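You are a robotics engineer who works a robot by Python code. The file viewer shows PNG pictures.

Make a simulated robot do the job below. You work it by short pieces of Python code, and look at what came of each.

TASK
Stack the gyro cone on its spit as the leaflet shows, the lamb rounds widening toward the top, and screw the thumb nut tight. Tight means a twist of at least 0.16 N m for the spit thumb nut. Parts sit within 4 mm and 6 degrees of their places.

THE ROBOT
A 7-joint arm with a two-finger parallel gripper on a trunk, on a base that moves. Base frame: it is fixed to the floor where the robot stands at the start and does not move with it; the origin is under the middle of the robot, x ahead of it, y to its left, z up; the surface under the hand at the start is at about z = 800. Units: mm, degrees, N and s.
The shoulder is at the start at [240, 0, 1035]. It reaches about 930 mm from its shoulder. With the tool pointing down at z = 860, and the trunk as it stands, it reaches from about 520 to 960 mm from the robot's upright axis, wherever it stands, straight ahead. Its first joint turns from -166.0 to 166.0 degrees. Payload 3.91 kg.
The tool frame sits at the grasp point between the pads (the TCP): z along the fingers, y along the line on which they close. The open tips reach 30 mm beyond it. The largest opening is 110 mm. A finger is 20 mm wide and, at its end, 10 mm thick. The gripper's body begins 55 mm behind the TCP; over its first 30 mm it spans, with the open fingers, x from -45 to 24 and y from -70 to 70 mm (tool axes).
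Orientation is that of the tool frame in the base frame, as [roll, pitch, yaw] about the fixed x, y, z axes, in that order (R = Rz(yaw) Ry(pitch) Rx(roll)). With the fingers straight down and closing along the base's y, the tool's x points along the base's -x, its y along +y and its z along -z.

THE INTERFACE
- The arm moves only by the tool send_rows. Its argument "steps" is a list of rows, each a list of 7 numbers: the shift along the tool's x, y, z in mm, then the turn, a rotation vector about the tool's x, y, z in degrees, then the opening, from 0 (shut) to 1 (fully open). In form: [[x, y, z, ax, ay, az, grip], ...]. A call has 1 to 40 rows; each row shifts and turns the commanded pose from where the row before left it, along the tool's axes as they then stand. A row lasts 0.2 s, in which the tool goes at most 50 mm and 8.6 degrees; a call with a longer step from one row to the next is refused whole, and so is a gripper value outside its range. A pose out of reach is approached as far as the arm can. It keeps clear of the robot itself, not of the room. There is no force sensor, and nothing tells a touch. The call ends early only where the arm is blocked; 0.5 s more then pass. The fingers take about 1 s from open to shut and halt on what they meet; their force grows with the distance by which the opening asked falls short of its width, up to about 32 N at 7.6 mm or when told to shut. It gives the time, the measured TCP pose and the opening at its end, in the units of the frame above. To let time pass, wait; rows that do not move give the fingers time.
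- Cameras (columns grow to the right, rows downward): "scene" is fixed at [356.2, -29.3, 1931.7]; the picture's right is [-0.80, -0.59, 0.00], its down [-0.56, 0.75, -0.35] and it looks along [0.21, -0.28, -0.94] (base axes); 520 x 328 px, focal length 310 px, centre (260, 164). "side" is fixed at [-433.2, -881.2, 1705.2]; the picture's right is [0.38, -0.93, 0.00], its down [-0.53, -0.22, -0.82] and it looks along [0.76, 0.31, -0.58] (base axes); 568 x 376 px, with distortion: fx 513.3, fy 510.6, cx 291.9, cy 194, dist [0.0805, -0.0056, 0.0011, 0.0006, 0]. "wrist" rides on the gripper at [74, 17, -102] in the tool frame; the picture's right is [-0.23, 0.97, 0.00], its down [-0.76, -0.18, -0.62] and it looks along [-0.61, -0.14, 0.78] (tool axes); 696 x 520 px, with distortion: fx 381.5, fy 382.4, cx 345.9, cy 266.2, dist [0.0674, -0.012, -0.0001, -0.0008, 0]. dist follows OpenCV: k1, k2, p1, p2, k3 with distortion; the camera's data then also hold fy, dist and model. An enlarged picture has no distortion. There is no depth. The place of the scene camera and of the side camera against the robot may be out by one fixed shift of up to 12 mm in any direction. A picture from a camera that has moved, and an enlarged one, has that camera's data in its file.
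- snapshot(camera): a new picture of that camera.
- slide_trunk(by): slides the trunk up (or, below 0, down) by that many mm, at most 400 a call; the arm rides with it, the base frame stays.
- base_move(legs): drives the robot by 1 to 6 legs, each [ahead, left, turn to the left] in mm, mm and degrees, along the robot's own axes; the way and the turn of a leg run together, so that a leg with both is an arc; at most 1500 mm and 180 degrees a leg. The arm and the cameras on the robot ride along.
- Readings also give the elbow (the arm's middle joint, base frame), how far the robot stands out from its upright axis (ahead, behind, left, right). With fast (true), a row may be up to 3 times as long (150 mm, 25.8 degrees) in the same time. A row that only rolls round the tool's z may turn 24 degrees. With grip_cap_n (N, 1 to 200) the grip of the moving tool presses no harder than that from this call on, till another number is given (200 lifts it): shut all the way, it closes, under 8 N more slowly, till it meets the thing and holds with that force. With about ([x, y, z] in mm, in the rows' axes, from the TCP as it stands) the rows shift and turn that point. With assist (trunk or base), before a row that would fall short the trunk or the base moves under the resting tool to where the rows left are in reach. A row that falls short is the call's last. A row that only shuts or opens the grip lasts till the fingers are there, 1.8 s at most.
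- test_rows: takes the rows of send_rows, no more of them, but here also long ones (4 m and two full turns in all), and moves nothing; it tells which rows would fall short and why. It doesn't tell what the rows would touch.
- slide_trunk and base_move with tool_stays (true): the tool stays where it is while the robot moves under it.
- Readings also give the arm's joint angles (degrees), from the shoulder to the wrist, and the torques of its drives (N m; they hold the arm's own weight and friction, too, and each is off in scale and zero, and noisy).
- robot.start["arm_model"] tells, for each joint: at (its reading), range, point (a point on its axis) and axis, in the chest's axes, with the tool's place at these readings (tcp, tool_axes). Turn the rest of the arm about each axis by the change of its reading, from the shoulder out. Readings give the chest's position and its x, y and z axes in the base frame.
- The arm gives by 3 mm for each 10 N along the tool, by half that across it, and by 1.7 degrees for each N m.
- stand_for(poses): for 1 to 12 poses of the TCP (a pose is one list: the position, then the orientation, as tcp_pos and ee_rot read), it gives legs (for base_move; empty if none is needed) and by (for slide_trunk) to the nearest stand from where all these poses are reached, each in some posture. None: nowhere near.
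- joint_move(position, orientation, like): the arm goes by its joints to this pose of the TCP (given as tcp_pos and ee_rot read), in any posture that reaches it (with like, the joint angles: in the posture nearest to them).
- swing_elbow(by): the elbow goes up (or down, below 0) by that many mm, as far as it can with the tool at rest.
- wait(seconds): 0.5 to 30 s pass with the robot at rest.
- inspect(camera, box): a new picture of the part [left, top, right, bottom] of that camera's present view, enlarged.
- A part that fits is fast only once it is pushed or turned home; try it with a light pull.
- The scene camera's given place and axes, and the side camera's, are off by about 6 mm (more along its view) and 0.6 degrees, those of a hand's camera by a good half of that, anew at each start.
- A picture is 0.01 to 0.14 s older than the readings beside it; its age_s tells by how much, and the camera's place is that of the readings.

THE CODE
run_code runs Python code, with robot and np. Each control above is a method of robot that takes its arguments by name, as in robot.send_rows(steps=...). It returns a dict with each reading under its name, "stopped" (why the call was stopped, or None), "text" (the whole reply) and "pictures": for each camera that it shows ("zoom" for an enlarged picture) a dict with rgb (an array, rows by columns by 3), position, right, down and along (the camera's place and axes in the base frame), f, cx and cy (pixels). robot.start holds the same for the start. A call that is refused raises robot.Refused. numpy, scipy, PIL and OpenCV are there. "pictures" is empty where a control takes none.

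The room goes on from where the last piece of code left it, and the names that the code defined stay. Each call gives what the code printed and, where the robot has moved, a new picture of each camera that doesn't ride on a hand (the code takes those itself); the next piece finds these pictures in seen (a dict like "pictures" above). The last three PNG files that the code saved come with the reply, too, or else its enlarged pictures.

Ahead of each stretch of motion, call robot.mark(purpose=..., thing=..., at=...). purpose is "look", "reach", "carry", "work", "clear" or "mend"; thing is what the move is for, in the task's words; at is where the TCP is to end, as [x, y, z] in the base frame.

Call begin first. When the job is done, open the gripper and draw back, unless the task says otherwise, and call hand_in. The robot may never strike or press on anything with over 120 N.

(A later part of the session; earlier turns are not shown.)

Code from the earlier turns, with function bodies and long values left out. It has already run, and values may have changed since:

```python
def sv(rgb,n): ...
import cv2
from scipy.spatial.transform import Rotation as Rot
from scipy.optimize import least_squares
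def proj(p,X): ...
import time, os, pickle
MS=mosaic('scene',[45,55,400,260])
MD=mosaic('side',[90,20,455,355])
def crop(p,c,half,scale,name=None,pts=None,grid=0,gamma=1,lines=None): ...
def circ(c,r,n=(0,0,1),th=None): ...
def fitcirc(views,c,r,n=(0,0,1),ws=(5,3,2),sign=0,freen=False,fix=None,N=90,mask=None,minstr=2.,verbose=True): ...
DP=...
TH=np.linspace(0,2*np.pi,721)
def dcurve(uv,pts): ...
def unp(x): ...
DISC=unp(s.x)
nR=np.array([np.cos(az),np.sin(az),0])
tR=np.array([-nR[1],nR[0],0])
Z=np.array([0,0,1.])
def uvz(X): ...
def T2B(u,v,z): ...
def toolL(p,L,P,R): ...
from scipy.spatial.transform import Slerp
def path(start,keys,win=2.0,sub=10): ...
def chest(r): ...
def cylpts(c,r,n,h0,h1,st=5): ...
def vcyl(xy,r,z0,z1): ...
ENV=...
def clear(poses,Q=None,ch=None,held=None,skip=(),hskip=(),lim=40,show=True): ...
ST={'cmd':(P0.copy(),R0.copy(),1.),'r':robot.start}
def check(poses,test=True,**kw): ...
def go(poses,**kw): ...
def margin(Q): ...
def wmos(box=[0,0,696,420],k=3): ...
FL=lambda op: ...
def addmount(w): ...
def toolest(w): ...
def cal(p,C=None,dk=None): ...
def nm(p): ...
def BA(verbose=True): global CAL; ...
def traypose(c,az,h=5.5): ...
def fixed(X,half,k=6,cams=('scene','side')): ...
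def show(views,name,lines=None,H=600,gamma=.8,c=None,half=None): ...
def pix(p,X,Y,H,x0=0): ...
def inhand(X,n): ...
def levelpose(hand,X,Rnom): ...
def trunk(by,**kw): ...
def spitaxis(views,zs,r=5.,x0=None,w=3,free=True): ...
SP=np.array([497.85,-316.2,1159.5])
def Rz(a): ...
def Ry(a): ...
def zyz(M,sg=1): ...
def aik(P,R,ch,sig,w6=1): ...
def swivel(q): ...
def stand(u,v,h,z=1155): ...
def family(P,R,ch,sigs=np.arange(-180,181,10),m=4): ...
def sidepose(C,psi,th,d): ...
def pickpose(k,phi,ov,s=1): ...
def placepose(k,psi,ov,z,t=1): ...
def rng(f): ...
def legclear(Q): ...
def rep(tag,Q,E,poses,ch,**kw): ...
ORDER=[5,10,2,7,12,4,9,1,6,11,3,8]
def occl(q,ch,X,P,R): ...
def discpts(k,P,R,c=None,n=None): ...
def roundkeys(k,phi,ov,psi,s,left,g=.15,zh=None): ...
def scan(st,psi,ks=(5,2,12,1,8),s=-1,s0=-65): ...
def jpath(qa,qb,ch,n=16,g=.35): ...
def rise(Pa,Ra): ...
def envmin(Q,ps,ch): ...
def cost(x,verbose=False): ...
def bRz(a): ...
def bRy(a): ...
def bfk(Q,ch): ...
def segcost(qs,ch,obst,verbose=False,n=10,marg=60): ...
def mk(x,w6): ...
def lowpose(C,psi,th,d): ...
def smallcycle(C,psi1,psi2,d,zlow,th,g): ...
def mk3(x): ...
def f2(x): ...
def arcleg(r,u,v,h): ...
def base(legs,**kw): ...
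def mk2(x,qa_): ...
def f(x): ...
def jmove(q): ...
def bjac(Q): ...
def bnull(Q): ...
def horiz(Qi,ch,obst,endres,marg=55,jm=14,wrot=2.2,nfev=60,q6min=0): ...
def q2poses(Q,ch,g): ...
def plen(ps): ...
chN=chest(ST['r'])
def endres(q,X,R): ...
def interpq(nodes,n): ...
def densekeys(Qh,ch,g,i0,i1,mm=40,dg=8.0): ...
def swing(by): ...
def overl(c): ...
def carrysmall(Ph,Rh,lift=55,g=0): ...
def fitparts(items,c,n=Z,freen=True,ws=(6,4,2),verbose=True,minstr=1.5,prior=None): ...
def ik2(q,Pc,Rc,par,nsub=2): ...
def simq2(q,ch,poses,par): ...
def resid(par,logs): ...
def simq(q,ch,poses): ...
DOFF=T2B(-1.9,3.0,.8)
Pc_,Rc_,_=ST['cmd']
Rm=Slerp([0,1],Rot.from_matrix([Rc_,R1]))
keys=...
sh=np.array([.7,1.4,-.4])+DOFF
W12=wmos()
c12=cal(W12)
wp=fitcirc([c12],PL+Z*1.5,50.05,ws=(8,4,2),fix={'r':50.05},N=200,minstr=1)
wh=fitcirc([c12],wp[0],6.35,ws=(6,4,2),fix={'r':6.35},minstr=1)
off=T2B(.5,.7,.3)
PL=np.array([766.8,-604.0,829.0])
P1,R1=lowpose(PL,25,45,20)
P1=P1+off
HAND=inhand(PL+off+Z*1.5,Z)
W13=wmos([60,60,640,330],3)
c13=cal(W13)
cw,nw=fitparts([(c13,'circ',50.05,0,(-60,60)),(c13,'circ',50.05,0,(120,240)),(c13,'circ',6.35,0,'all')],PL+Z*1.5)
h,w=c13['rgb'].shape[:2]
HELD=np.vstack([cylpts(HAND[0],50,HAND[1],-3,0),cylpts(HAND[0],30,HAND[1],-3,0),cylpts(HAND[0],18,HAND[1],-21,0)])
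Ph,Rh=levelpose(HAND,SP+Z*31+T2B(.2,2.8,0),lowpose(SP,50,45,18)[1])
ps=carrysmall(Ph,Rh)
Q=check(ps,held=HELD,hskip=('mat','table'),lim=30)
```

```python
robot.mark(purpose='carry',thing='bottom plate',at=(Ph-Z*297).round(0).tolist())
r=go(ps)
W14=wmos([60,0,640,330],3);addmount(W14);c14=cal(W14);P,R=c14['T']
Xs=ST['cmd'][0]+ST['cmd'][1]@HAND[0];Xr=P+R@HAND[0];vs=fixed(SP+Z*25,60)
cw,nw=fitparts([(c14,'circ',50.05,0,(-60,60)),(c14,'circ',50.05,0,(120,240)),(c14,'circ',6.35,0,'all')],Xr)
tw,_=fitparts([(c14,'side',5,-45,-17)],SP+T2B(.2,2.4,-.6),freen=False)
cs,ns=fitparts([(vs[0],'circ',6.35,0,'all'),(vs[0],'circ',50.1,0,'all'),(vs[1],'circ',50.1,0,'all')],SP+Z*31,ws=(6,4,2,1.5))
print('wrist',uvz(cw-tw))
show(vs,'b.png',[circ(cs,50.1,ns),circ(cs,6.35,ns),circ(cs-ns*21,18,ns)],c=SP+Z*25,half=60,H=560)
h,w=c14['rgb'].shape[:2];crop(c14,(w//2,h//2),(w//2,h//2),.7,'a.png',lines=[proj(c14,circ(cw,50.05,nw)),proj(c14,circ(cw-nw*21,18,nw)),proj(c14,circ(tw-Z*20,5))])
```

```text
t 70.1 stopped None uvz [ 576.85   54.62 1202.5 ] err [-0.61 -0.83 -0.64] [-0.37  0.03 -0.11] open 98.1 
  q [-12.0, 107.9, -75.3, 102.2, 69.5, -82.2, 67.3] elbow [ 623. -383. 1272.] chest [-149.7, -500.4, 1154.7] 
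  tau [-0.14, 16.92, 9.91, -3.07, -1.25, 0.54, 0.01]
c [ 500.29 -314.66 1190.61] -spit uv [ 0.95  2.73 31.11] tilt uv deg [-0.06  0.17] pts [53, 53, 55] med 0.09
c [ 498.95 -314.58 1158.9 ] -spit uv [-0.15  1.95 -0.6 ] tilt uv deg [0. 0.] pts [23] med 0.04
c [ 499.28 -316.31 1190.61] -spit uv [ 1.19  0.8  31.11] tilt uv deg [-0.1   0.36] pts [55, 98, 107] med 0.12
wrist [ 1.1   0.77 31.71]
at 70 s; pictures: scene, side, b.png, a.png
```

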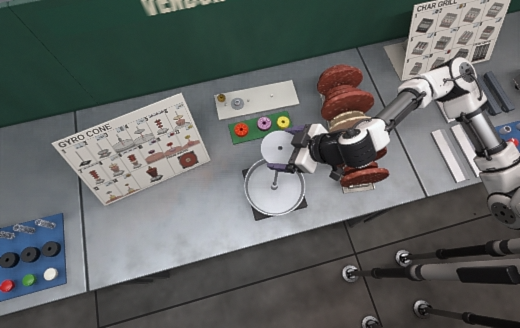

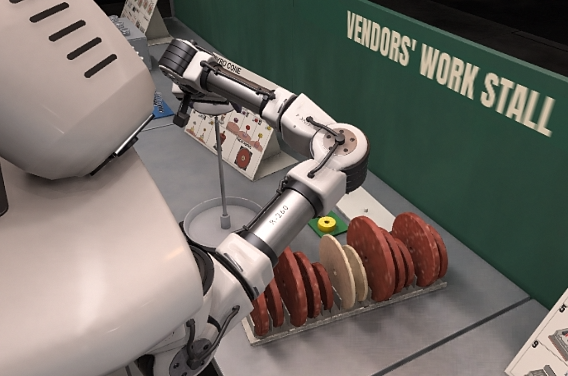

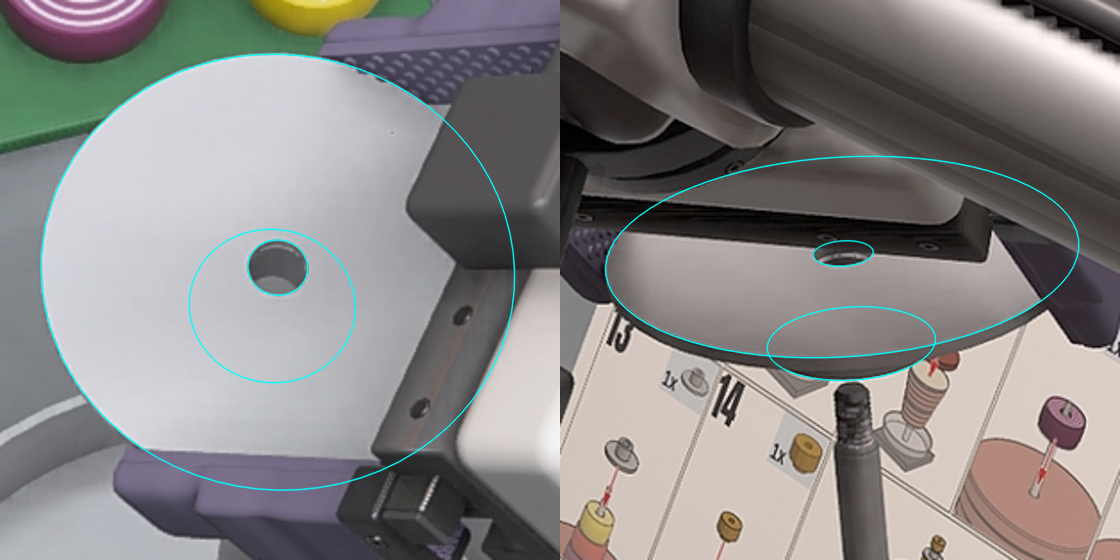

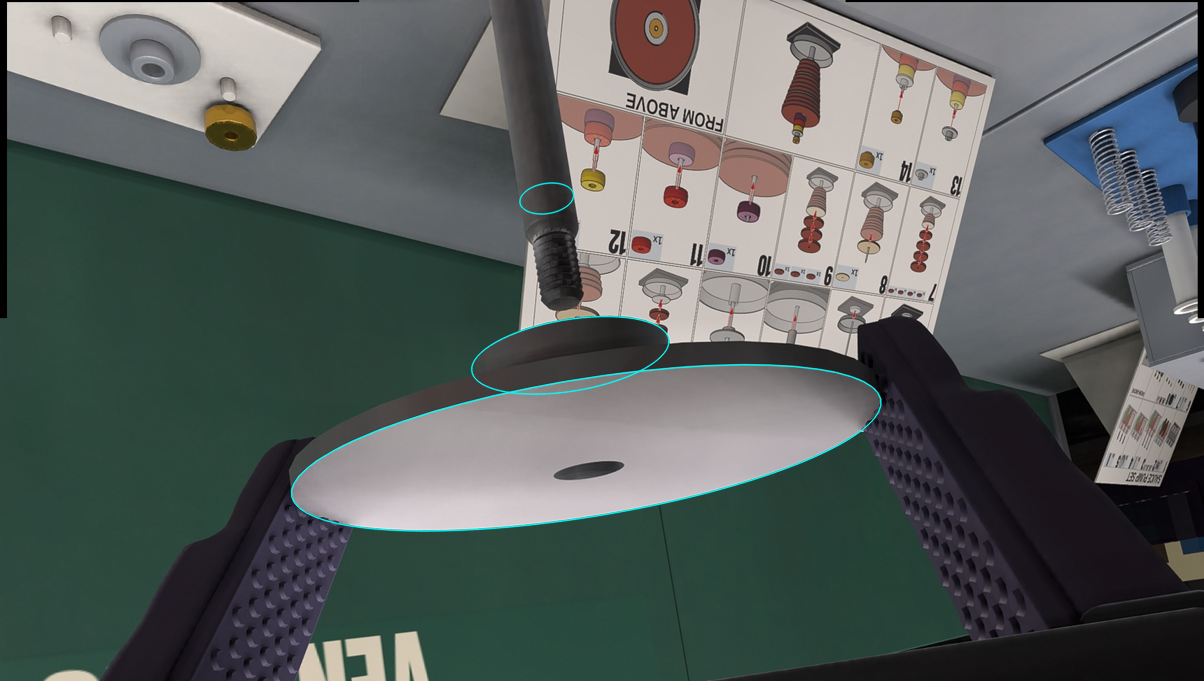

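```python
Pc_,Rc_,_=ST['cmd'];d=T2B(-1.15,-.85,0);d2=d+T2B(-.5,-.4,0)
ps=path(ST['cmd'],[(Pc_+d-Z*4,Rc_,0,3,5),(Pc_+d-Z*46,Rc_,0,9,5),(Pc_+d2-Z*280,Rc_,0,30,5),(Pc_+d2-Z*296.6,Rc_,0,7,5)],win=1.5);Q=check(ps,lim=45,skip=('spit','table','spitbase'),test=False)
r=go(ps)
Xs=np.r_[SP[:2],893];vs=fixed(Xs-Z*15,65);W15=wmos([60,0,640,330],3);addmount(W15);c15=cal(W15);P,R=c15['T']
cs,ns=fitparts([(vs[0],'circ',6.35,0,'near'),(vs[0],'circ',50.1,0,'all'),(vs[1],'circ',50.1,0,'near')],Xs,ws=(6,4,2,1.5))
cw,nw=fitparts([(c15,'circ',50.05,0,(-60,60)),(c15,'circ',50.05,0,(120,240))],P+R@HAND[0])
show(vs,'a.png',[circ(cs,50.1,ns)],c=Xs-Z*15,half=65,H=500);sv(cv2.resize(W15['rgb'],None,fx=.7,fy=.7),'b.png')
```

```text
rows 18 max 29.6 mm 0.0 deg ik err 0.0 q end [ -13.   86. -103.  108.   37.  -69.   85.] elbow [ 639. -375. 1125.]
  clear: fing-sleeve 6@17, fing-tray 25@17
t 74.0 stopped None uvz [575.44  50.94 904.6 ] err [-0.37 -3.26 -1.94] [ 0.03 -0.12 -0.07] open 98.1 
  q [-12.3, 87.1, -102.9, 108.9, 36.9, -69.5, 85.4] elbow [ 635. -381. 1127.] chest [-148.3, -501.1, 1150.6] 
  tau [-0.74, 15.07, 8.44, 1.44, -0.11, -0.22, -0.1]
c [ 496.52 -316.96  893.08] -spit uv [  -0.57   -1.42 -266.42] tilt uv deg [-0.34 -0.34] pts [24, 91, 55] med 0.08
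c [ 497.21 -315.4   892.85] -spit uv [  -1.      0.22 -266.65] tilt uv deg [-0.25 -0.08] pts [53, 46] med 0.15
at 74 s; pictures: scene, side, a.png, b.png
```

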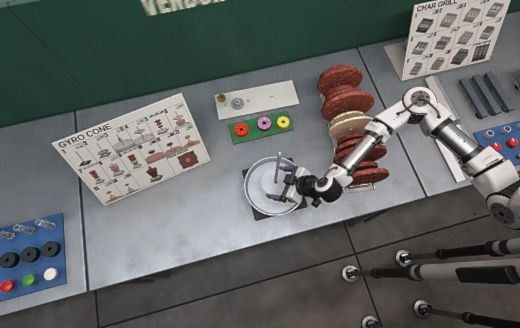

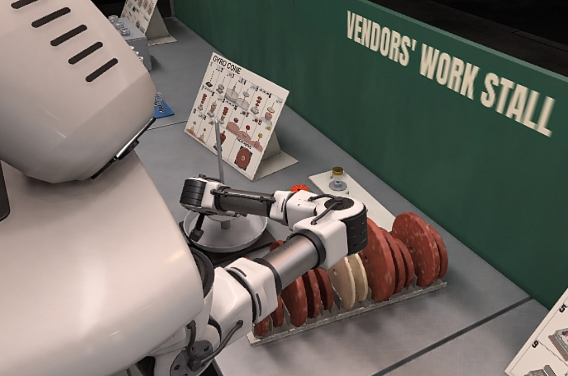

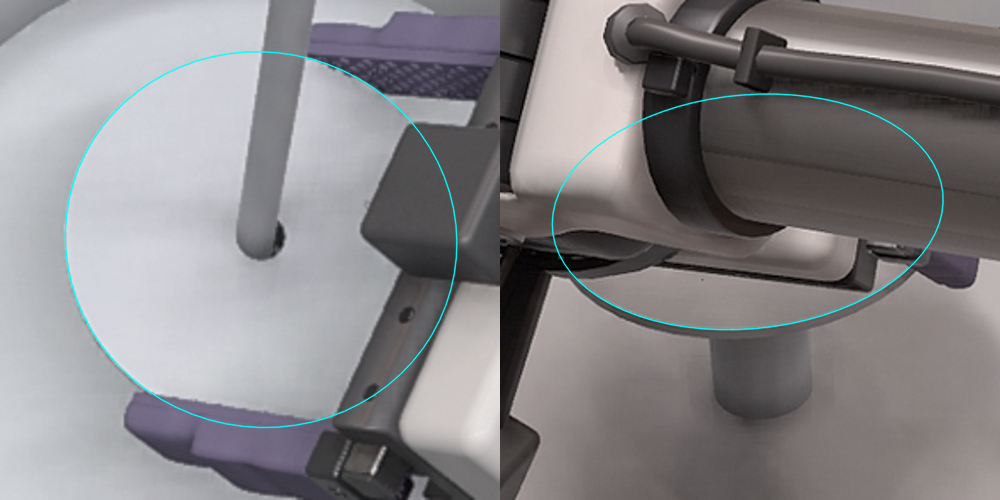

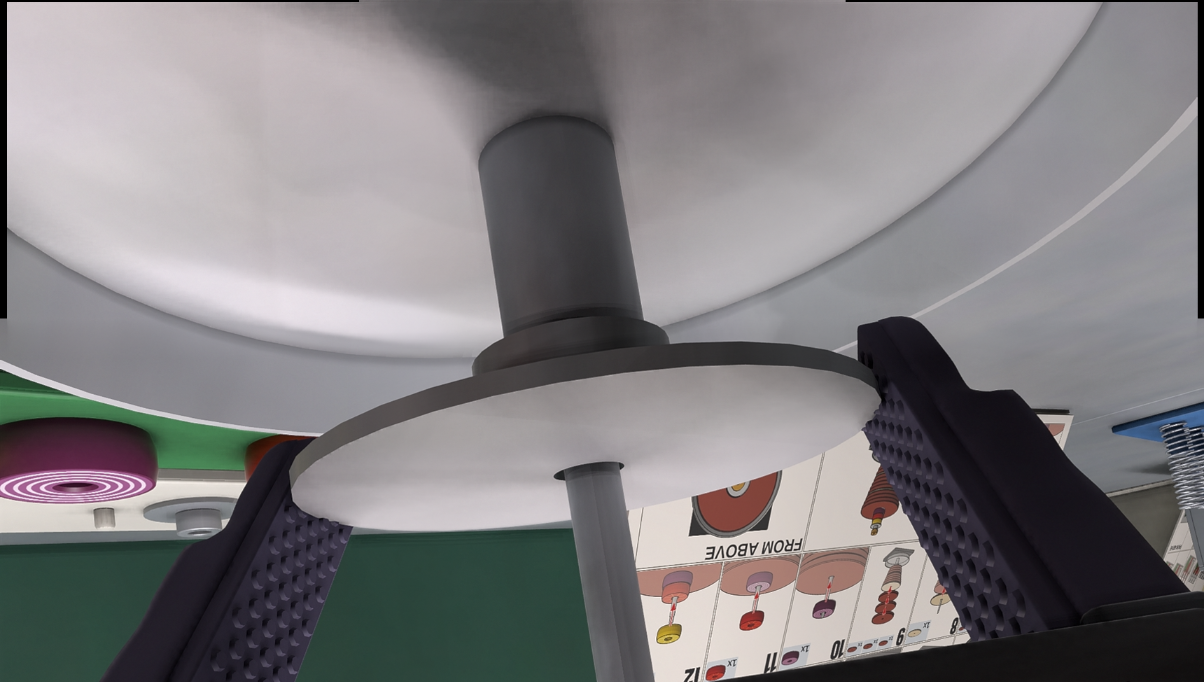

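```python
cS,cD=cal(MS),cal(MD)
def rs(x):
    D=unp(x);o=[]
    for k,d in D.items():
        bk=circ(d['c']+d['n']*(d['T']/2-d['b']),d['R'],d['n'],TH);fr=circ(d['c']-d['n']*d['T']/2,d['R']-d['b'],d['n'],TH)
        o+=dcurve(proj(cD,bk),DP[k][0])+dcurve(proj(cS,bk),DP[k][1])+dcurve(proj(cD,fr),DP[k][2])+dcurve(proj(cS,fr),DP[k][3])
        y=x[6*k:6*k+6];o+=[y[4]/.4,y[5]/.7,(d['c'][2]-d['R']-x[5])/.5]
    return np.array(o)
x0=[-45.9,16,8.5,2,1.8,802]
for k in range(1,13): x0+=list(DISC[k]['c']+[.7,1.4,0])+[DISC[k]['R'],0,0]
s=least_squares(rs,np.array(x0,float),loss='soft_l1',max_nfev=15);print(s.x[:6],np.median(np.abs(s.fun)))
DC=unp(s.x)
for k,d in DC.items(): print(k,uvz(d['c']),'R %.1f'%d['R'],'along %.1f across %.1f'%(d['c']@nR,d['c']@tR),s.x[6*k+4:6*k+6])
for k in(3,6,8,11): 
    d=DC[k];f_=fitcirc([cS,cD],d['c']-d['n']*d['T']/2,7,n=d['n'],ws=(5,3,2),minstr=1);print('   hole',k,uvz(f_[0]-d['c']+d['n']*d['T']/2))
a=crop(cD,(1120,1335),(60,40),5,gamma=.6);b=crop(cD,(925,1435),(60,40),5,gamma=.6);c=crop(cD,(1410,1295),(60,40),5,gamma=.6);e=crop(cD,(1245,1810),(60,40),5,gamma=.6)
sv(np.vstack([np.hstack([a,b]),np.hstack([c,e])]),'a.png')
```

```text
[-45.93  15.91   8.64   1.86   1.82 801.21] 0.82296229750403
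1 [ 519.21 -245.55  885.1 ] R 84.3 along 546.2 across -177.6 [0.02 0.45]
2 [ 558.01 -251.63  865.91] R 64.3 along 585.4 across -178.7 [ 0.3  -1.02]
3 [ 598.56 -256.35  895.18] R 94.0 along 626.3 across -178.3 [ 0.18 -0.61]
4 [ 638.65 -261.1   875.19] R 74.1 along 666.6 across -177.9 [-0.2   0.23]
5 [ 678.31 -266.54  855.31] R 54.0 along 706.7 across -178.3 [ 0.26 -0.82]
6 [ 715.31 -271.77  887.78] R 86.1 along 744.0 across -178.7 [0.18 0.6 ]
7 [ 757.29 -277.08  867.56] R 66.5 along 786.3 across -178.7 [-0.13 -1.55]
8 [ 797.74 -282.33  900.04] R 98.6 along 827.1 across -178.7 [-0.08 -0.25]
9 [ 837.94 -287.63  880.11] R 78.9 along 867.7 across -178.9 [-0.04  0.45]
10 [ 877.78 -293.83  860.1 ] R 59.1 along 908.0 across -180.0 [-0.18 -0.49]
11 [ 917.05 -299.13  889.93] R 89.5 along 947.6 across -180.3 [-0.55  0.86]
12 [ 956.99 -303.55  870.52] R 69.0 along 987.8 across -179.6 [0.1 0. ]
c [ 302.18 -567.57  895.18] r 7.75 n  pts [82, 87] med 0.11
   hole 3 [-0.41  0.31 -0.09]
c [ 386.82 -655.76  887.65] r 7.76 n  pts [80, 86] med 0.12
   hole 6 [ 0.4   0.07 -0.09]
c [ 441.28 -712.58  900.09] r 7.82 n  pts [65, 86] med 0.12
   hole 8 [-0.43 -0.29  0.02]
c [ 524.65 -799.61  890.23] r 7.91 n  pts [86, 87] med 0.17
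   hole 11 [-0.28  0.45  0.42]
at 74 s; pictures: a.png
```

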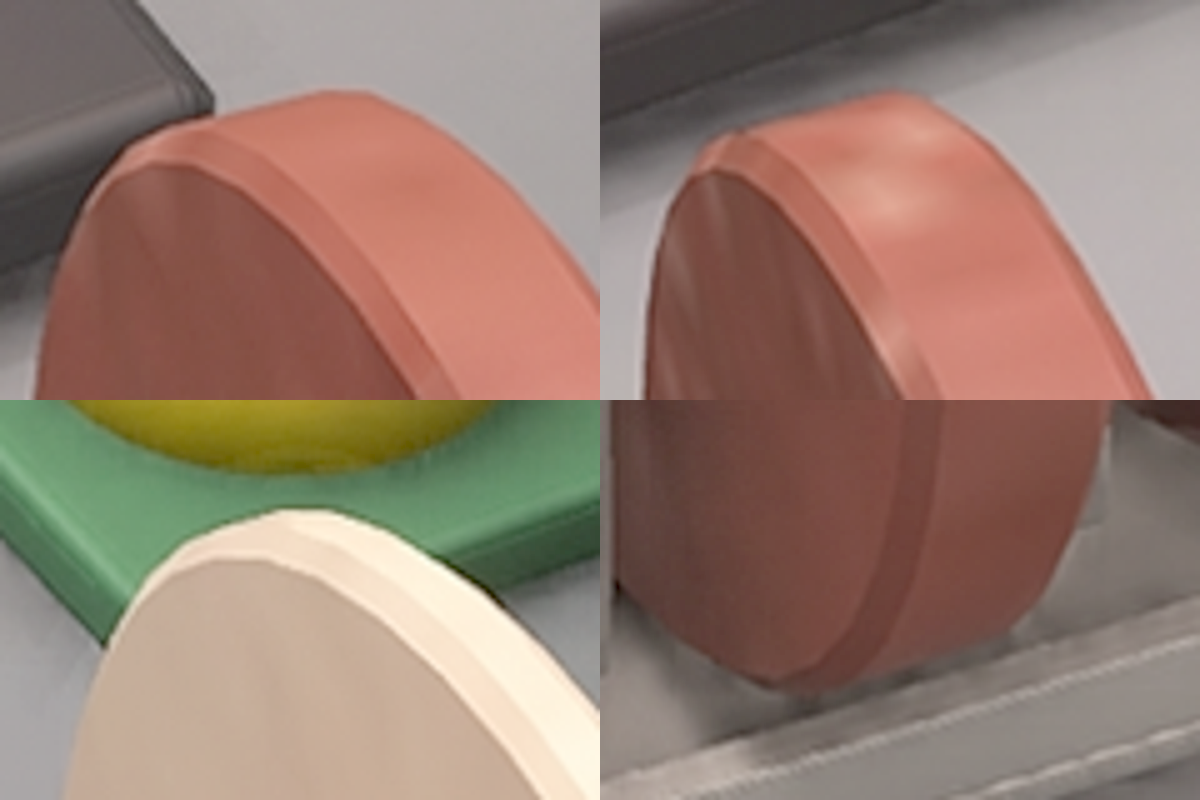

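```python
ROFF=T2B(-1.3,2.6,.4);SOFF=T2B(.1,2.1,-.5)   # readings minus camera frame at the rack / at the spit
for k,d in DC.items():
    DISC[k]=dict(d,c=d['c']+ROFF,R=d['R']+.6);ENV['d%d'%k]=('c',DISC[k]['c'],d['n'],DISC[k]['R']+.3,d['T']/2+.2)
ENV['spit']=vcyl(SP+SOFF,5,800,SP[2]);ENV['sleeve']=vcyl(SP+SOFF,18,831,890);ENV['stack']=vcyl(SP+SOFF,50,890,893);ENV['tray']=vcyl(SP+SOFF,110,828,853)
PHI={5:-25,10:-25,2:0,7:-25,12:-15,4:-5,9:-15,1:8,6:-10,11:-15,3:0,8:-10};OV={5:19,10:21,2:19,7:19,12:28,4:28,9:28,1:30,6:30,11:30,3:30,8:30}
PSI={k:40 for k in ORDER}
def OPN(k): return (DISC[k]['T']+8.2)/110
def placeR(k,z): 
    P,R=placepose(k,PSI[k],OV[k],z,-1);return P+SOFF*[1,1,0],R
def racktop(left,k=None): return max([DISC[j]['c'][2]+DISC[j]['R'] for j in left if j!=k]+[850])
def prepose(k,left):
    P1,R1=pickpose(k,PHI[k],OV[k],-1);o=-R1[:,2];ext=max((DISC[j]['c']-P1)@o+DISC[j]['R'] for j in left if abs(j-k)<=1);return P1+o*(ext+30+12),R1
def carrykeys(k,left,P1,R1,cin,P2,R2,g=0):
    d=DISC[k];c0=P1+R1@cin;c2=P2+R2@cin;Sl=Slerp([0,1],Rot.from_matrix([R1,R2]))
    top=racktop([j for j in left if j<=k+1],k);c1=np.r_[c0[:2],max(top+d['R']+16,c0[2]+75)]
    dv=(c1-c2)*[1,1,0];dv/=np.linalg.norm(dv);Rm=Sl(.74).as_matrix();cm=c2+dv*(d['R']+30)+Z*(16+d['R']*.3)
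    return [(P1+Z*25,R1,g,16,8),(c1-R1@cin,R1,g,42,8),(cm-Rm@cin,Rm,g,44,7.6),(P2+Z*12,R2,g,36,7.6),(P2,R2,g,10,7.6)]
def returnkeys(cur,k,left,back,g0,zup=None):
    Pc_,Rc_=cur[:2];Pp,Rp=prepose(k,left);Sl=Slerp([0,1],Rot.from_matrix([Rc_,Rp]));g=OPN(k);top=racktop([j for j in left if j<=k+1])
    b=Pc_-Rc_[:,2]*back;m1=b+T2B(0,-15,0);m1[2]=max(b[2]+25,min(top+45,b[2]+150));e=Pp.copy();e[2]=max(Pp[2]+20,top+62);m2=m1*.45+e*.55;m2[2]=max(top+78,(m1[2]+e[2])/2)
    return [(b,Rc_,g0,16,8),(m1,Sl(.12).as_matrix(),g,42,7.6),(m2,Sl(.62).as_matrix(),g,44,7.6),(e,Rp,g,40,7.6),(Pp,Rp,g,16,7.6)]
def simall(q,cur,first,left,ztop,verbose=True,swingto=None):
    env0=dict(ENV);left=list(left);ch=chN
    try:
        for k in list(left):
            d=DISC[k];g=OPN(k)
            ps=path(cur,returnkeys(cur,k,left,*first),win=2.5);n1=len(ps);P1,R1=pickpose(k,PHI[k],OV[k],-1);ps+=[(P1*f+ps[-1][0]*(1-f),R1,g) for f in(.5,1)]
            Q,E=simq(q,ch,ps);print('== %d reach n%d err %.0f'%(k,n1,E.max()),margin(Q).round(0),'sw',int(swivel(Q[-1])),'leg %.0f'%legclear(Q));clear(ps[3:],Q[3:],ch,lim=25)
            ENV.pop('d%d'%k);cin=R1.T@(d['c']-P1);P2,R2=placeR(k,SP[2]+d['T']/2+9);P3,_=placeR(k,ztop+g*55+13);gg=d['T']/110
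            ps=path((P1,R1,gg),carrykeys(k,left,P1,R1,cin,P2,R2,gg),win=2.5);n2=len(ps);held=discpts(k,P1,R1);Q,E=simq(Q[-1],ch,ps)
            print('   carry n%d err %.0f'%(n2,E.max()),margin(Q).round(0),'sw',int(swivel(Q[-1])),'occl',occl(Q[-1],ch,SP+Z*22,P2,R2),'leg %.0f'%legclear(Q));clear(ps[4:],Q[4:],ch,held=held,lim=24,hskip=('rack',))
            ps=[(P2*(1-f)+P3*f,R2,g) for f in np.linspace(.1,1,8)];Q,E=simq(Q[-1],ch,ps);print('   lower',margin(Q).round(0),'sw',int(swivel(Q[-1])),end='');clear(ps,Q,ch,lim=35,skip=('spit','sleeve'))
            q=Q[-1];cur=(P3,R2,g);left.remove(k);ztop+=d['T'];ENV['stack']=vcyl(SP+SOFF,d['R'],890,ztop);first=(OV[k]+22,g)
    finally: ENV.clear();ENV.update(env0)
t0=time.time();simall(np.array(ST['r']['joint angles']),ST['cmd'][:2]+(1.,),(85,1.),ORDER,893);print(time.time()-t0)
```

```text
== 5 reach n22 err 0 [111.  25.  44.  14.  62.  38.  84.] sw -94 leg 106
  clear: fing-d6 1@20, body-d6 3@20, fing-d5 4@20, fing-d4 6@20, body-d3 13@20, fing-stack 20@0
   carry n22 err 0 [117.  14.  51.  14.  58.  17. 152.] sw -70 occl [107, 39] leg 77
  clear: held-spit 17@17, held-d4 23@0, held-d6 24@0
   lower [139.  17.  22.  20. 152.  12. 141.] sw -72  clear: fing-stack 3@7, fore-d1 4@7, body-tray 12@7, fore-d3 24@7, body-d1 30@7
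== 10 reach n24 err 0 [127.  38.  22.   7.  72.   7. 138.] sw -115 leg 105
  clear: fing-d11 0@22, fing-d10 4@22, fore-d1 6@0, body-d11 6@22, fing-d9 6@22, body-d8 13@22, fore-d3 18@0, fing-stack 20@0
   carry n23 err 0 [131.  14.  51.  19.  70.  17. 138.] sw -70 occl [110, 41] leg 106
  clear: held-spit 17@18, held-d11 22@0, held-d9 24@0
   lower [140.  16.  23.  20. 152.  11. 142.] sw -72  clear: fing-stack 3@7, fore-d1 15@7, body-tray 25@7, body-d1 32@7, fore-d3 34@7
== 2 reach n21 err 0 [140.  21.  23.   9.  62.   1. 137.] sw -95 leg 98
  clear: fing-d3 2@19, fing-d2 4@19, fing-d1 6@19, body-d3 6@19, fore-d1 14@0, fing-stack 19@0
   carry n23 err 0 [140.  10.  52.  15.  49.  10. 147.] sw -70 occl [117, 45] leg 32
  clear: held-spit 17@18, held-d1 22@0
   lower [140.  16.  24.  19. 152.  10. 143.] sw -72  clear: fing-stack 3@7, fore-d1 27@7, body-d1 33@7
== 7 reach n21 err 0 [121.  35.  25.   3.  74.   5. 144.] sw -122 leg 94
  clear: body-d8 3@19, fing-d7 4@19, fing-d8 4@19, fing-d6 16@19, fing-stack 20@0
   carry n23 err 0 [123.  14.  51.  15.  69.  14. 154.] sw -70 occl [120, 46] leg 81
  clear: held-spit 17@18
   lower [140.  16.  25.  19. 152.  10. 143.] sw -71  clear: fing-stack 3@7
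== 12 reach n24 err 0 [134.  33.  25.   9.  75.   4. 128.] sw -107 leg 94
  clear: fing-d12 4@22, fing-d11 6@22, body-d11 17@22, fing-stack 21@0
   carry n24 err 0 [141.  14.  51.  19.  72.  15. 128.] sw -70 occl [113, 42] leg 109
  clear: held-spit 17@19
   lower [141.  16.  26.  19. 151.  11. 144.] sw -71  clear: fing-stack 3@7
== 4 reach n20 err 0 [133.  27.  27.   7.  68.   2. 142.] sw -100 leg 90
  clear: fing-d3 4@18, fing-d4 4@18, fing-stack 14@0, body-d3 17@18
   carry n23 err 0 [133.  13.  52.  15.  55.  12. 155.] sw -70 occl [118, 45] leg 48
  clear: held-spit 17@18, held-d3 23@0
   lower [141.  16.  27.  19. 151.  10. 144.] sw -70  clear: fing-stack 3@7
== 9 reach n21 err 0 [131.  30.  28.   6.  74.   3. 144.] sw -107 leg 87
  clear: fing-d9 4@19, fing-d8 4@19, fing-stack 13@0, body-d8 17@19
   carry n23 err 0 [133.  14.  52.  16.  67.  14. 149.] sw -70 occl [123, 45] leg 88
  clear: held-spit 17@18, held-d8 23@2
   lower [141.  16.  28.  18. 151.  10. 143.] sw -69  clear: fing-stack 3@7
== 1 reach n21 err 0 [140.  12.  28.  10.  59.   1. 127.] sw -88 leg 79
  clear: fing-d1 4@18, fing-stack 14@0
   carry n20 err 0 [149.   6.  52.  14.  58.   6. 137.] sw -69 occl [126, 45] leg 7
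  clear: held-d3 11@3, held-spit 17@15
   lower [141.  15.  29.  18. 150.   9. 142.] sw -67  clear: fing-stack 3@7
== 6 reach n21 err 0 [128.  17.  29.   5.  67.   1. 133.] sw -94 leg 76
  clear: fing-d6 4@18, fing-stack 12@0
   carry n23 err 0 [129.  14.  51.  13.  56.  14. 155.] sw -69 occl [128, 47] leg 57
  clear: held-spit 17@18
   lower [141.  15.  30.  17. 150.   9. 142.] sw -65  clear: fing-stack 2@7
== 11 reach n23 err 0 [129.  14.  29.   6.  58.   2. 132.] sw -85 leg 76
  clear: fing-d11 4@20, fing-stack 12@0
   carry n23 err 0 [134.  13.  52.  16.  52.  13. 135.] sw -69 occl [131, 46] leg 89
  clear: held-spit 17@18
   lower [141.  15.  30.  17. 149.   9. 141.] sw -64  clear: fing-stack 3@7
== 3 reach n21 err 0 [137.  10.  29.   7.  63.   2. 130.] sw -94 leg 71
  clear: fing-d3 4@18, fing-stack 11@0
   carry n20 err 0 [138.   9.  52.  12.  63.   9. 149.] sw -69 occl [136, 46] leg 13
  clear: held-spit 17@15
   lower [140.  14.  31.  16. 149.   9. 140.] sw -61  clear: fing-stack 3@7
== 8 reach n20 err 0 [131.  10.  29.   5.  64.   3. 132.] sw -92 leg 68
  clear: fing-d8 4@18, fing-stack 13@0
   carry n20 err 0 [132.  14.  52.  13.  64.  12. 155.] sw -69 occl [140, 46] leg 63
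  clear: held-spit 17@15
   lower [141.  14.  33.  16. 148.   9. 139.] sw -60  clear: fing-stack 3@7
16.509292364120483
at 74 s; pictures: none, as the robot has not moved
```

```python
def returnkeys(cur,k,left,back,g0,zup=None):
    Pc_,Rc_=cur[:2];Pp,Rp=prepose(k,left);Sl=Slerp([0,1],Rot.from_matrix([Rc_,Rp]));g=OPN(k);top=racktop([j for j in left if j<=k+1])
    b=Pc_-Rc_[:,2]*back;m1=b+T2B(12,-22,0);m1[2]=max(b[2]+20,min(top+45,b[2]+150));e=Pp.copy();e[2]=max(Pp[2]+20,top+62);m2=m1*.45+e*.55+T2B(15,0,0);m2[2]=max(top+78,(m1[2]+e[2])/2)
    return [(b,Rc_,g0,16,8),(m1,Sl(.2).as_matrix(),g,42,7.6),(m2,Sl(.66).as_matrix(),g,44,7.6),(e,Rp,g,40,7.6),(Pp,Rp,g,16,7.6)]
ch_old=chN;qn=np.array(ST['r']['joint angles'])
chN=(ch_old[0]+T2B(5,-65,0),ch_old[1]);Q,E=simq(qn,chN,[ST['cmd']]);print(Q[-1])
PSI={k:40 for k in ORDER};PSI.update({5:33,10:34,2:36});OV.update({5:18,7:18})
simall(Q[-1],ST['cmd'][:2]+(1.,),(85,1.),ORDER,893);chN=ch_old
```

```text
[ -22.23   86.2  -101.21   95.6    39.54  -67.22   82.31]
== 5 reach n21 err 0 [121.  26.  46.  21.  66.  40.  87.] sw -93 leg 121
  clear: fing-d6 1@19, fing-d5 4@19, body-d6 4@19, fing-d4 6@19, body-d3 13@19, fing-stack 21@0
   carry n22 err 0 [128.  13.  46.  23.  61.  14. 149.] sw -67 occl [105, 38] leg 107
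  clear: held-spit 17@17, held-d4 23@0, held-d6 24@0
   lower [124.  16.  21.  37. 147.  11. 135.] sw -64  clear: fing-stack 3@7, body-tray 13@7
== 10 reach n24 err 0 [123.  18.  20.  20.  59.   7. 133.] sw -93 leg 109
  clear: fing-d11 0@22, fing-d10 4@22, body-d11 6@22, fing-d9 6@22, body-d8 13@22, fing-stack 20@0
   carry n23 err 0 [135.  13.  47.  31.  57.  14. 143.] sw -68 occl [107, 40] leg 120
  clear: held-spit 17@18, held-d11 22@0, held-d9 24@0
   lower [125.  16.  23.  36. 147.  11. 137.] sw -65  clear: fing-stack 3@7, body-tray 25@7
== 2 reach n20 err 0 [124.  17.  22.  23.  64.   6. 135.] sw -95 leg 111
  clear: fing-d3 2@18, fing-d2 4@18, fing-d1 6@18, body-d3 6@18, fing-stack 18@0
   carry n23 err 0 [137.   9.  48.  23.  52.   8. 143.] sw -69 occl [115, 45] leg 75
  clear: held-spit 17@18, held-d1 22@0
   lower [128.  17.  25.  34. 149.  12. 140.] sw -67  clear: fing-stack 3@7
== 7 reach n20 err 0 [125.  25.  25.  15.  69.   7. 139.] sw -105 leg 115
  clear: fing-d7 4@18, body-d8 4@18, fing-d8 4@18, fing-d6 16@18, fing-stack 20@0
   carry n23 err 0 [129.  14.  48.  24.  63.  18. 156.] sw -69 occl [121, 47] leg 109
  clear: held-spit 17@18
   lower [132.  17.  26.  31. 151.  15. 142.] sw -69  clear: fing-stack 3@7
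== 12 reach n24 err 0 [132.  28.  26.  20.  72.   9. 131.] sw -102 leg 121
  clear: fing-d12 4@22, fing-d11 6@22, body-d11 17@22, fing-stack 20@0
   carry n24 err 0 [140.  14.  48.  31.  69.  18. 131.] sw -69 occl [113, 42] leg 121
  clear: held-spit 17@19
   lower [133.  17.  28.  32. 151.  16. 143.] sw -69  clear: fing-stack 3@7
== 4 reach n20 err 0 [133.  27.  28.  20.  71.   8. 143.] sw -100 leg 122
  clear: fing-d3 4@18, fing-d4 4@18, fing-stack 14@0, body-d3 17@18
   carry n23 err 0 [140.  13.  49.  26.  58.  13. 155.] sw -69 occl [118, 45] leg 84
  clear: held-spit 17@18, held-d3 23@0
   lower [134.  17.  29.  31. 150.  15. 144.] sw -70  clear: fing-stack 3@7
== 9 reach n21 err 0 [133.  28.  29.  18.  74.   8. 144.] sw -105 leg 123
  clear: fing-d9 4@19, fing-d8 4@19, fing-stack 13@0, body-d8 17@19
   carry n23 err 0 [140.  14.  49.  27.  68.  16. 154.] sw -69 occl [123, 47] leg 119
  clear: held-spit 17@18, held-d8 23@2
   lower [134.  16.  31.  30. 150.  15. 145.] sw -70  clear: fing-stack 3@7
== 1 reach n21 err 0 [133.  19.  30.  23.  61.   6. 136.] sw -88 leg 123
  clear: fing-d1 4@18, fing-stack 13@0
   carry n20 err 0 [140.   7.  49.  25.  60.   6. 136.] sw -69 occl [126, 49] leg 49
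  clear: held-d3 11@3, held-spit 17@15
   lower [135.  16.  32.  30. 150.  14. 146.] sw -70  clear: fing-stack 3@7
== 6 reach n21 err 0 [134.  24.  32.  17.  74.   6. 140.] sw -103 leg 123
  clear: fing-d6 4@18, fing-stack 12@0
   carry n23 err 0 [140.  14.  49.  24.  62.  14. 156.] sw -69 occl [128, 51] leg 89
  clear: held-spit 17@18
   lower [135.  16.  33.  29. 150.  14. 147.] sw -69  clear: fing-stack 2@7
== 11 reach n23 err 0 [134.  24.  33.  18.  70.   6. 141.] sw -98 leg 123
  clear: fing-d11 4@20, fing-stack 13@0
   carry n23 err 0 [140.  14.  49.  27.  65.  17. 140.] sw -69 occl [131, 52] leg 119
  clear: held-spit 17@18
   lower [135.  16.  34.  29. 149.  14. 147.] sw -69  clear: fing-stack 3@7
== 3 reach n21 err 0 [134.  17.  34.  20.  66.   6. 137.] sw -95 leg 122
  clear: fing-d3 4@18, fing-stack 11@0
   carry n20 err 0 [140.  10.  49.  22.  65.   9. 148.] sw -69 occl [136, 54] leg 50
  clear: held-spit 17@15
   lower [136.  16.  36.  28. 149.  13. 148.] sw -69  clear: fing-stack 3@7
== 8 reach n20 err 0 [134.  17.  35.  17.  69.   6. 139.] sw -96 leg 117
  clear: fing-d8 4@18, fing-stack 12@0
   carry n20 err 0 [140.  14.  50.  24.  69.  15. 156.] sw -70 occl [140, 55] leg 92
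  clear: held-spit 17@15
   lower [136.  16.  37.  28. 149.  13. 148.] sw -68  clear: fing-stack 3@7
at 74 s; pictures: none, as the robot has not moved
```

```python
LEFT=list(ORDER);ZTOP=893.0;k=5
Pc_,Rc_,_=ST['cmd'];Pp,Rp=prepose(5,LEFT);Pe=Pp-Rp[:,2]*15+Z*12+T2B(-4,65,0);Sl=Slerp([0,1],Rot.from_matrix([Rc_,Rp]));print(uvz(Pp),uvz(Pe))
keys=[(Pc_-Rc_[:,2]*80,Rc_,1,24,8),(T2B(545,-55,1055),Sl(.3).as_matrix(),.7,42,7.6),(T2B(615,-170,1075),Sl(.75).as_matrix(),OPN(5),42,7.6),(Pe,Rp,OPN(5),30,7.6)]
ps=[(Pc_,Rc_,1.)]+path((Pc_,Rc_,1.),keys,win=2.5);Q=check(ps,lim=40,skip=('tray',));print(margin(Q).round(0))
clear([(Pe+T2B(4,-65,0)*f,Rp,OPN(5)) for f in(.3,.6,1,1.2)],lim=60)
```

```text
[ 670.78 -330.84  999.72] [ 666.2  -272.16 1025.32]
rows 17 max 40.8 mm 5.3 deg ik err 0.1 q end [ 44.  91. -80. 126.  97. -72.   0.] elbow [ 581. -708. 1162.]
  clear: fing-stack 4@1, body-spit 18@0, fing-d6 27@16, fing-d3 31@14, fing-sleeve 36@1
  test: every row is in reach
[120.  24.  44.  16.  67.  39.  85.]
  clear: fing-d6 27@0, fing-d3 43@0, fing-d4 46@0
at 74 s; pictures: scene, side
```

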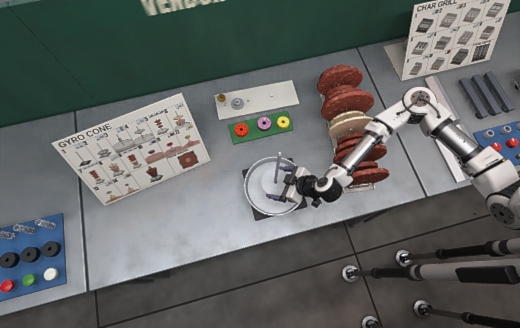

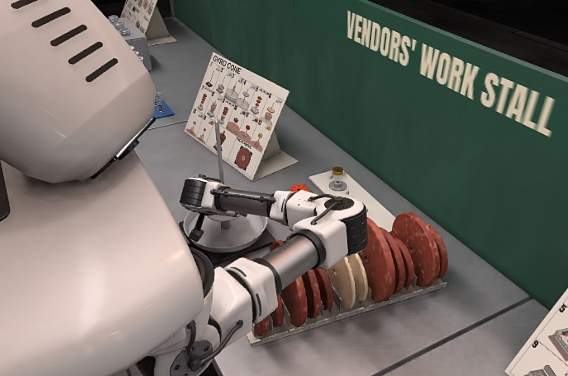

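```python
robot.mark(purpose='clear',thing='bottom plate',at=keys[0][0].round(0).tolist())
r=go(ps[:1])
robot.mark(purpose='reach',thing='lamb round 1 (smallest)',at=pickpose(5,PHI[5],OV[5],-1)[0].round(0).tolist())
r=go(ps[1:])
r=base([arcleg(r,54,-545,-0.2)[:2]+[0.]]);chN=chest(r)
W16=wmos();addmount(W16);c16=cal(W16)
def disclines(c,ks,D=None):
    D=D or DISC;L=[]
    for j in ks:
        d=D[j]
        for s_ in(-1,1): L+=[circ(d['c']+s_*d['n']*(d['T']/2-d['b']),d['R'],d['n']),circ(d['c']+s_*d['n']*d['T']/2,d['R']-d['b'],d['n'])]
    out=[]
    for l in L:
        if ((l-c['position'])@c['along']).min()>5: out.append(proj(c,l))
    return out
crop(c16,(1028,623),(1028,623),.7,'a.png',lines=disclines(c16,[4,5,6]),grid=200,gamma=.8)
```

```text
t 74.8 stopped None uvz [574.46  51.05 905.3 ] err [-1.35 -3.15 -1.24] [ 0.23 -0.19 -0.  ] open 109.9 
  q [-12.2, 87.0, -102.9, 109.2, 36.7, -69.6, 85.5] elbow [ 638. -376. 1122.] chest [-148.7, -501.2, 1150.6] 
  tau [0.62, 16.94, 9.37, 0.1, -0.67, 0.0, -0.14]
t 78.5 stopped None uvz [ 665.95 -272.58 1024.6 ] err [-0.24 -0.42 -0.72] [-0.06  0.28 -0.23] open 23.8 
  q [43.4, 89.6, -80.5, 126.2, 96.2, -73.0, 0.4] elbow [ 578. -708. 1158.] chest [-150.8, -500.7, 1155.0] 
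  tau [-0.39, 14.38, 8.39, -0.97, -0.04, 0.38, 0.06]
t 80.0 stopped None uvz [ 670.41 -339.39 1026.  ] err [0. 0. 0.] [0. 0. 0.] open 23.8 
  q [43.4, 89.6, -80.4, 126.2, 96.2, -73.1, 0.3] elbow [ 583. -775. 1158.] chest [-188.0, -554.1, 1154.8] 
  tau [0.15, 13.12, 8.02, -0.61, -0.03, 0.48, 0.02]
  axis [  58.54 -548.26    0.  ] heading -0.19999999999999574 [667.0, 340.0, 340.0, 340.0]
at 80 s; pictures: scene, side, a.png
```

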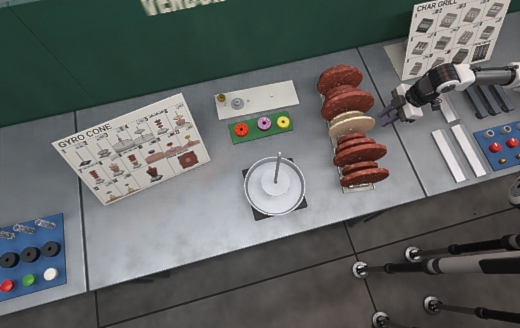

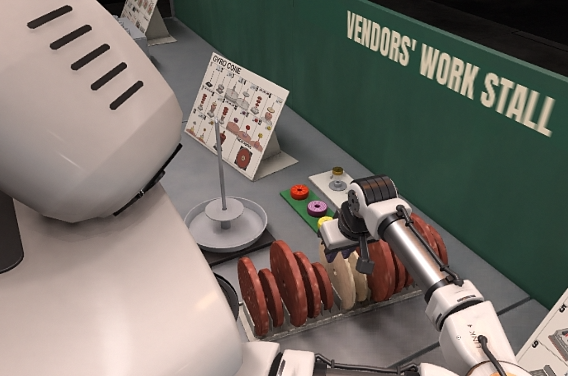

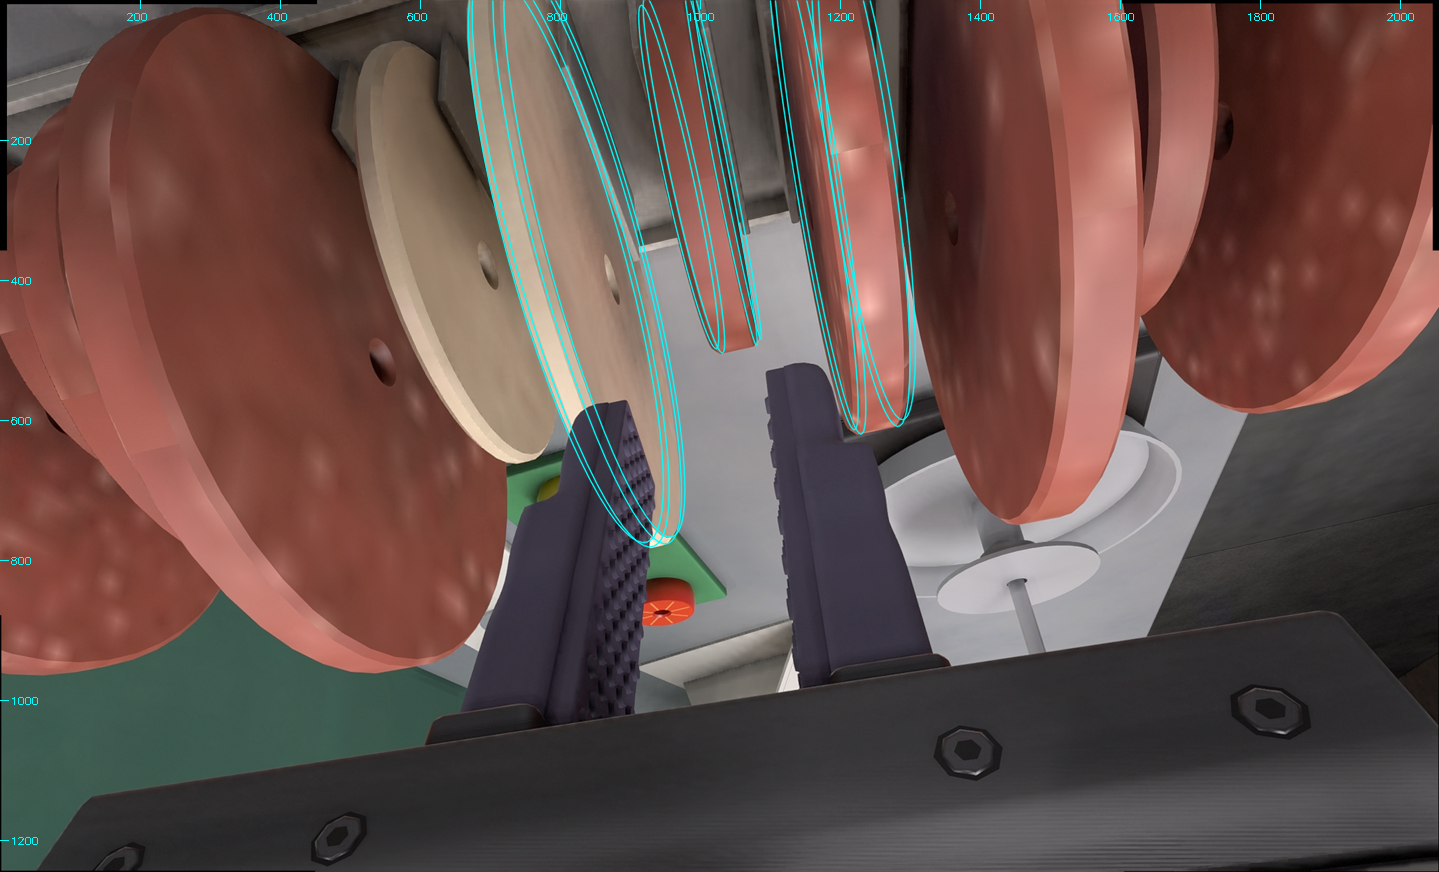

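```python
m=wmos([290,40,450,230],6);cm=cal(m)
h,w=cm['rgb'].shape[:2];print(h,w);crop(cm,(w//2,h//2),(w//2,h//2),1,'a.png',grid=100,gamma=.8)
crop(cm,(w//2,h//2),(w//2,h//2),1,'b.png',lines=disclines(cm,[4,5]),gamma=.8)
```

```text
1123 964
at 80 s; pictures: a.png, b.png
```

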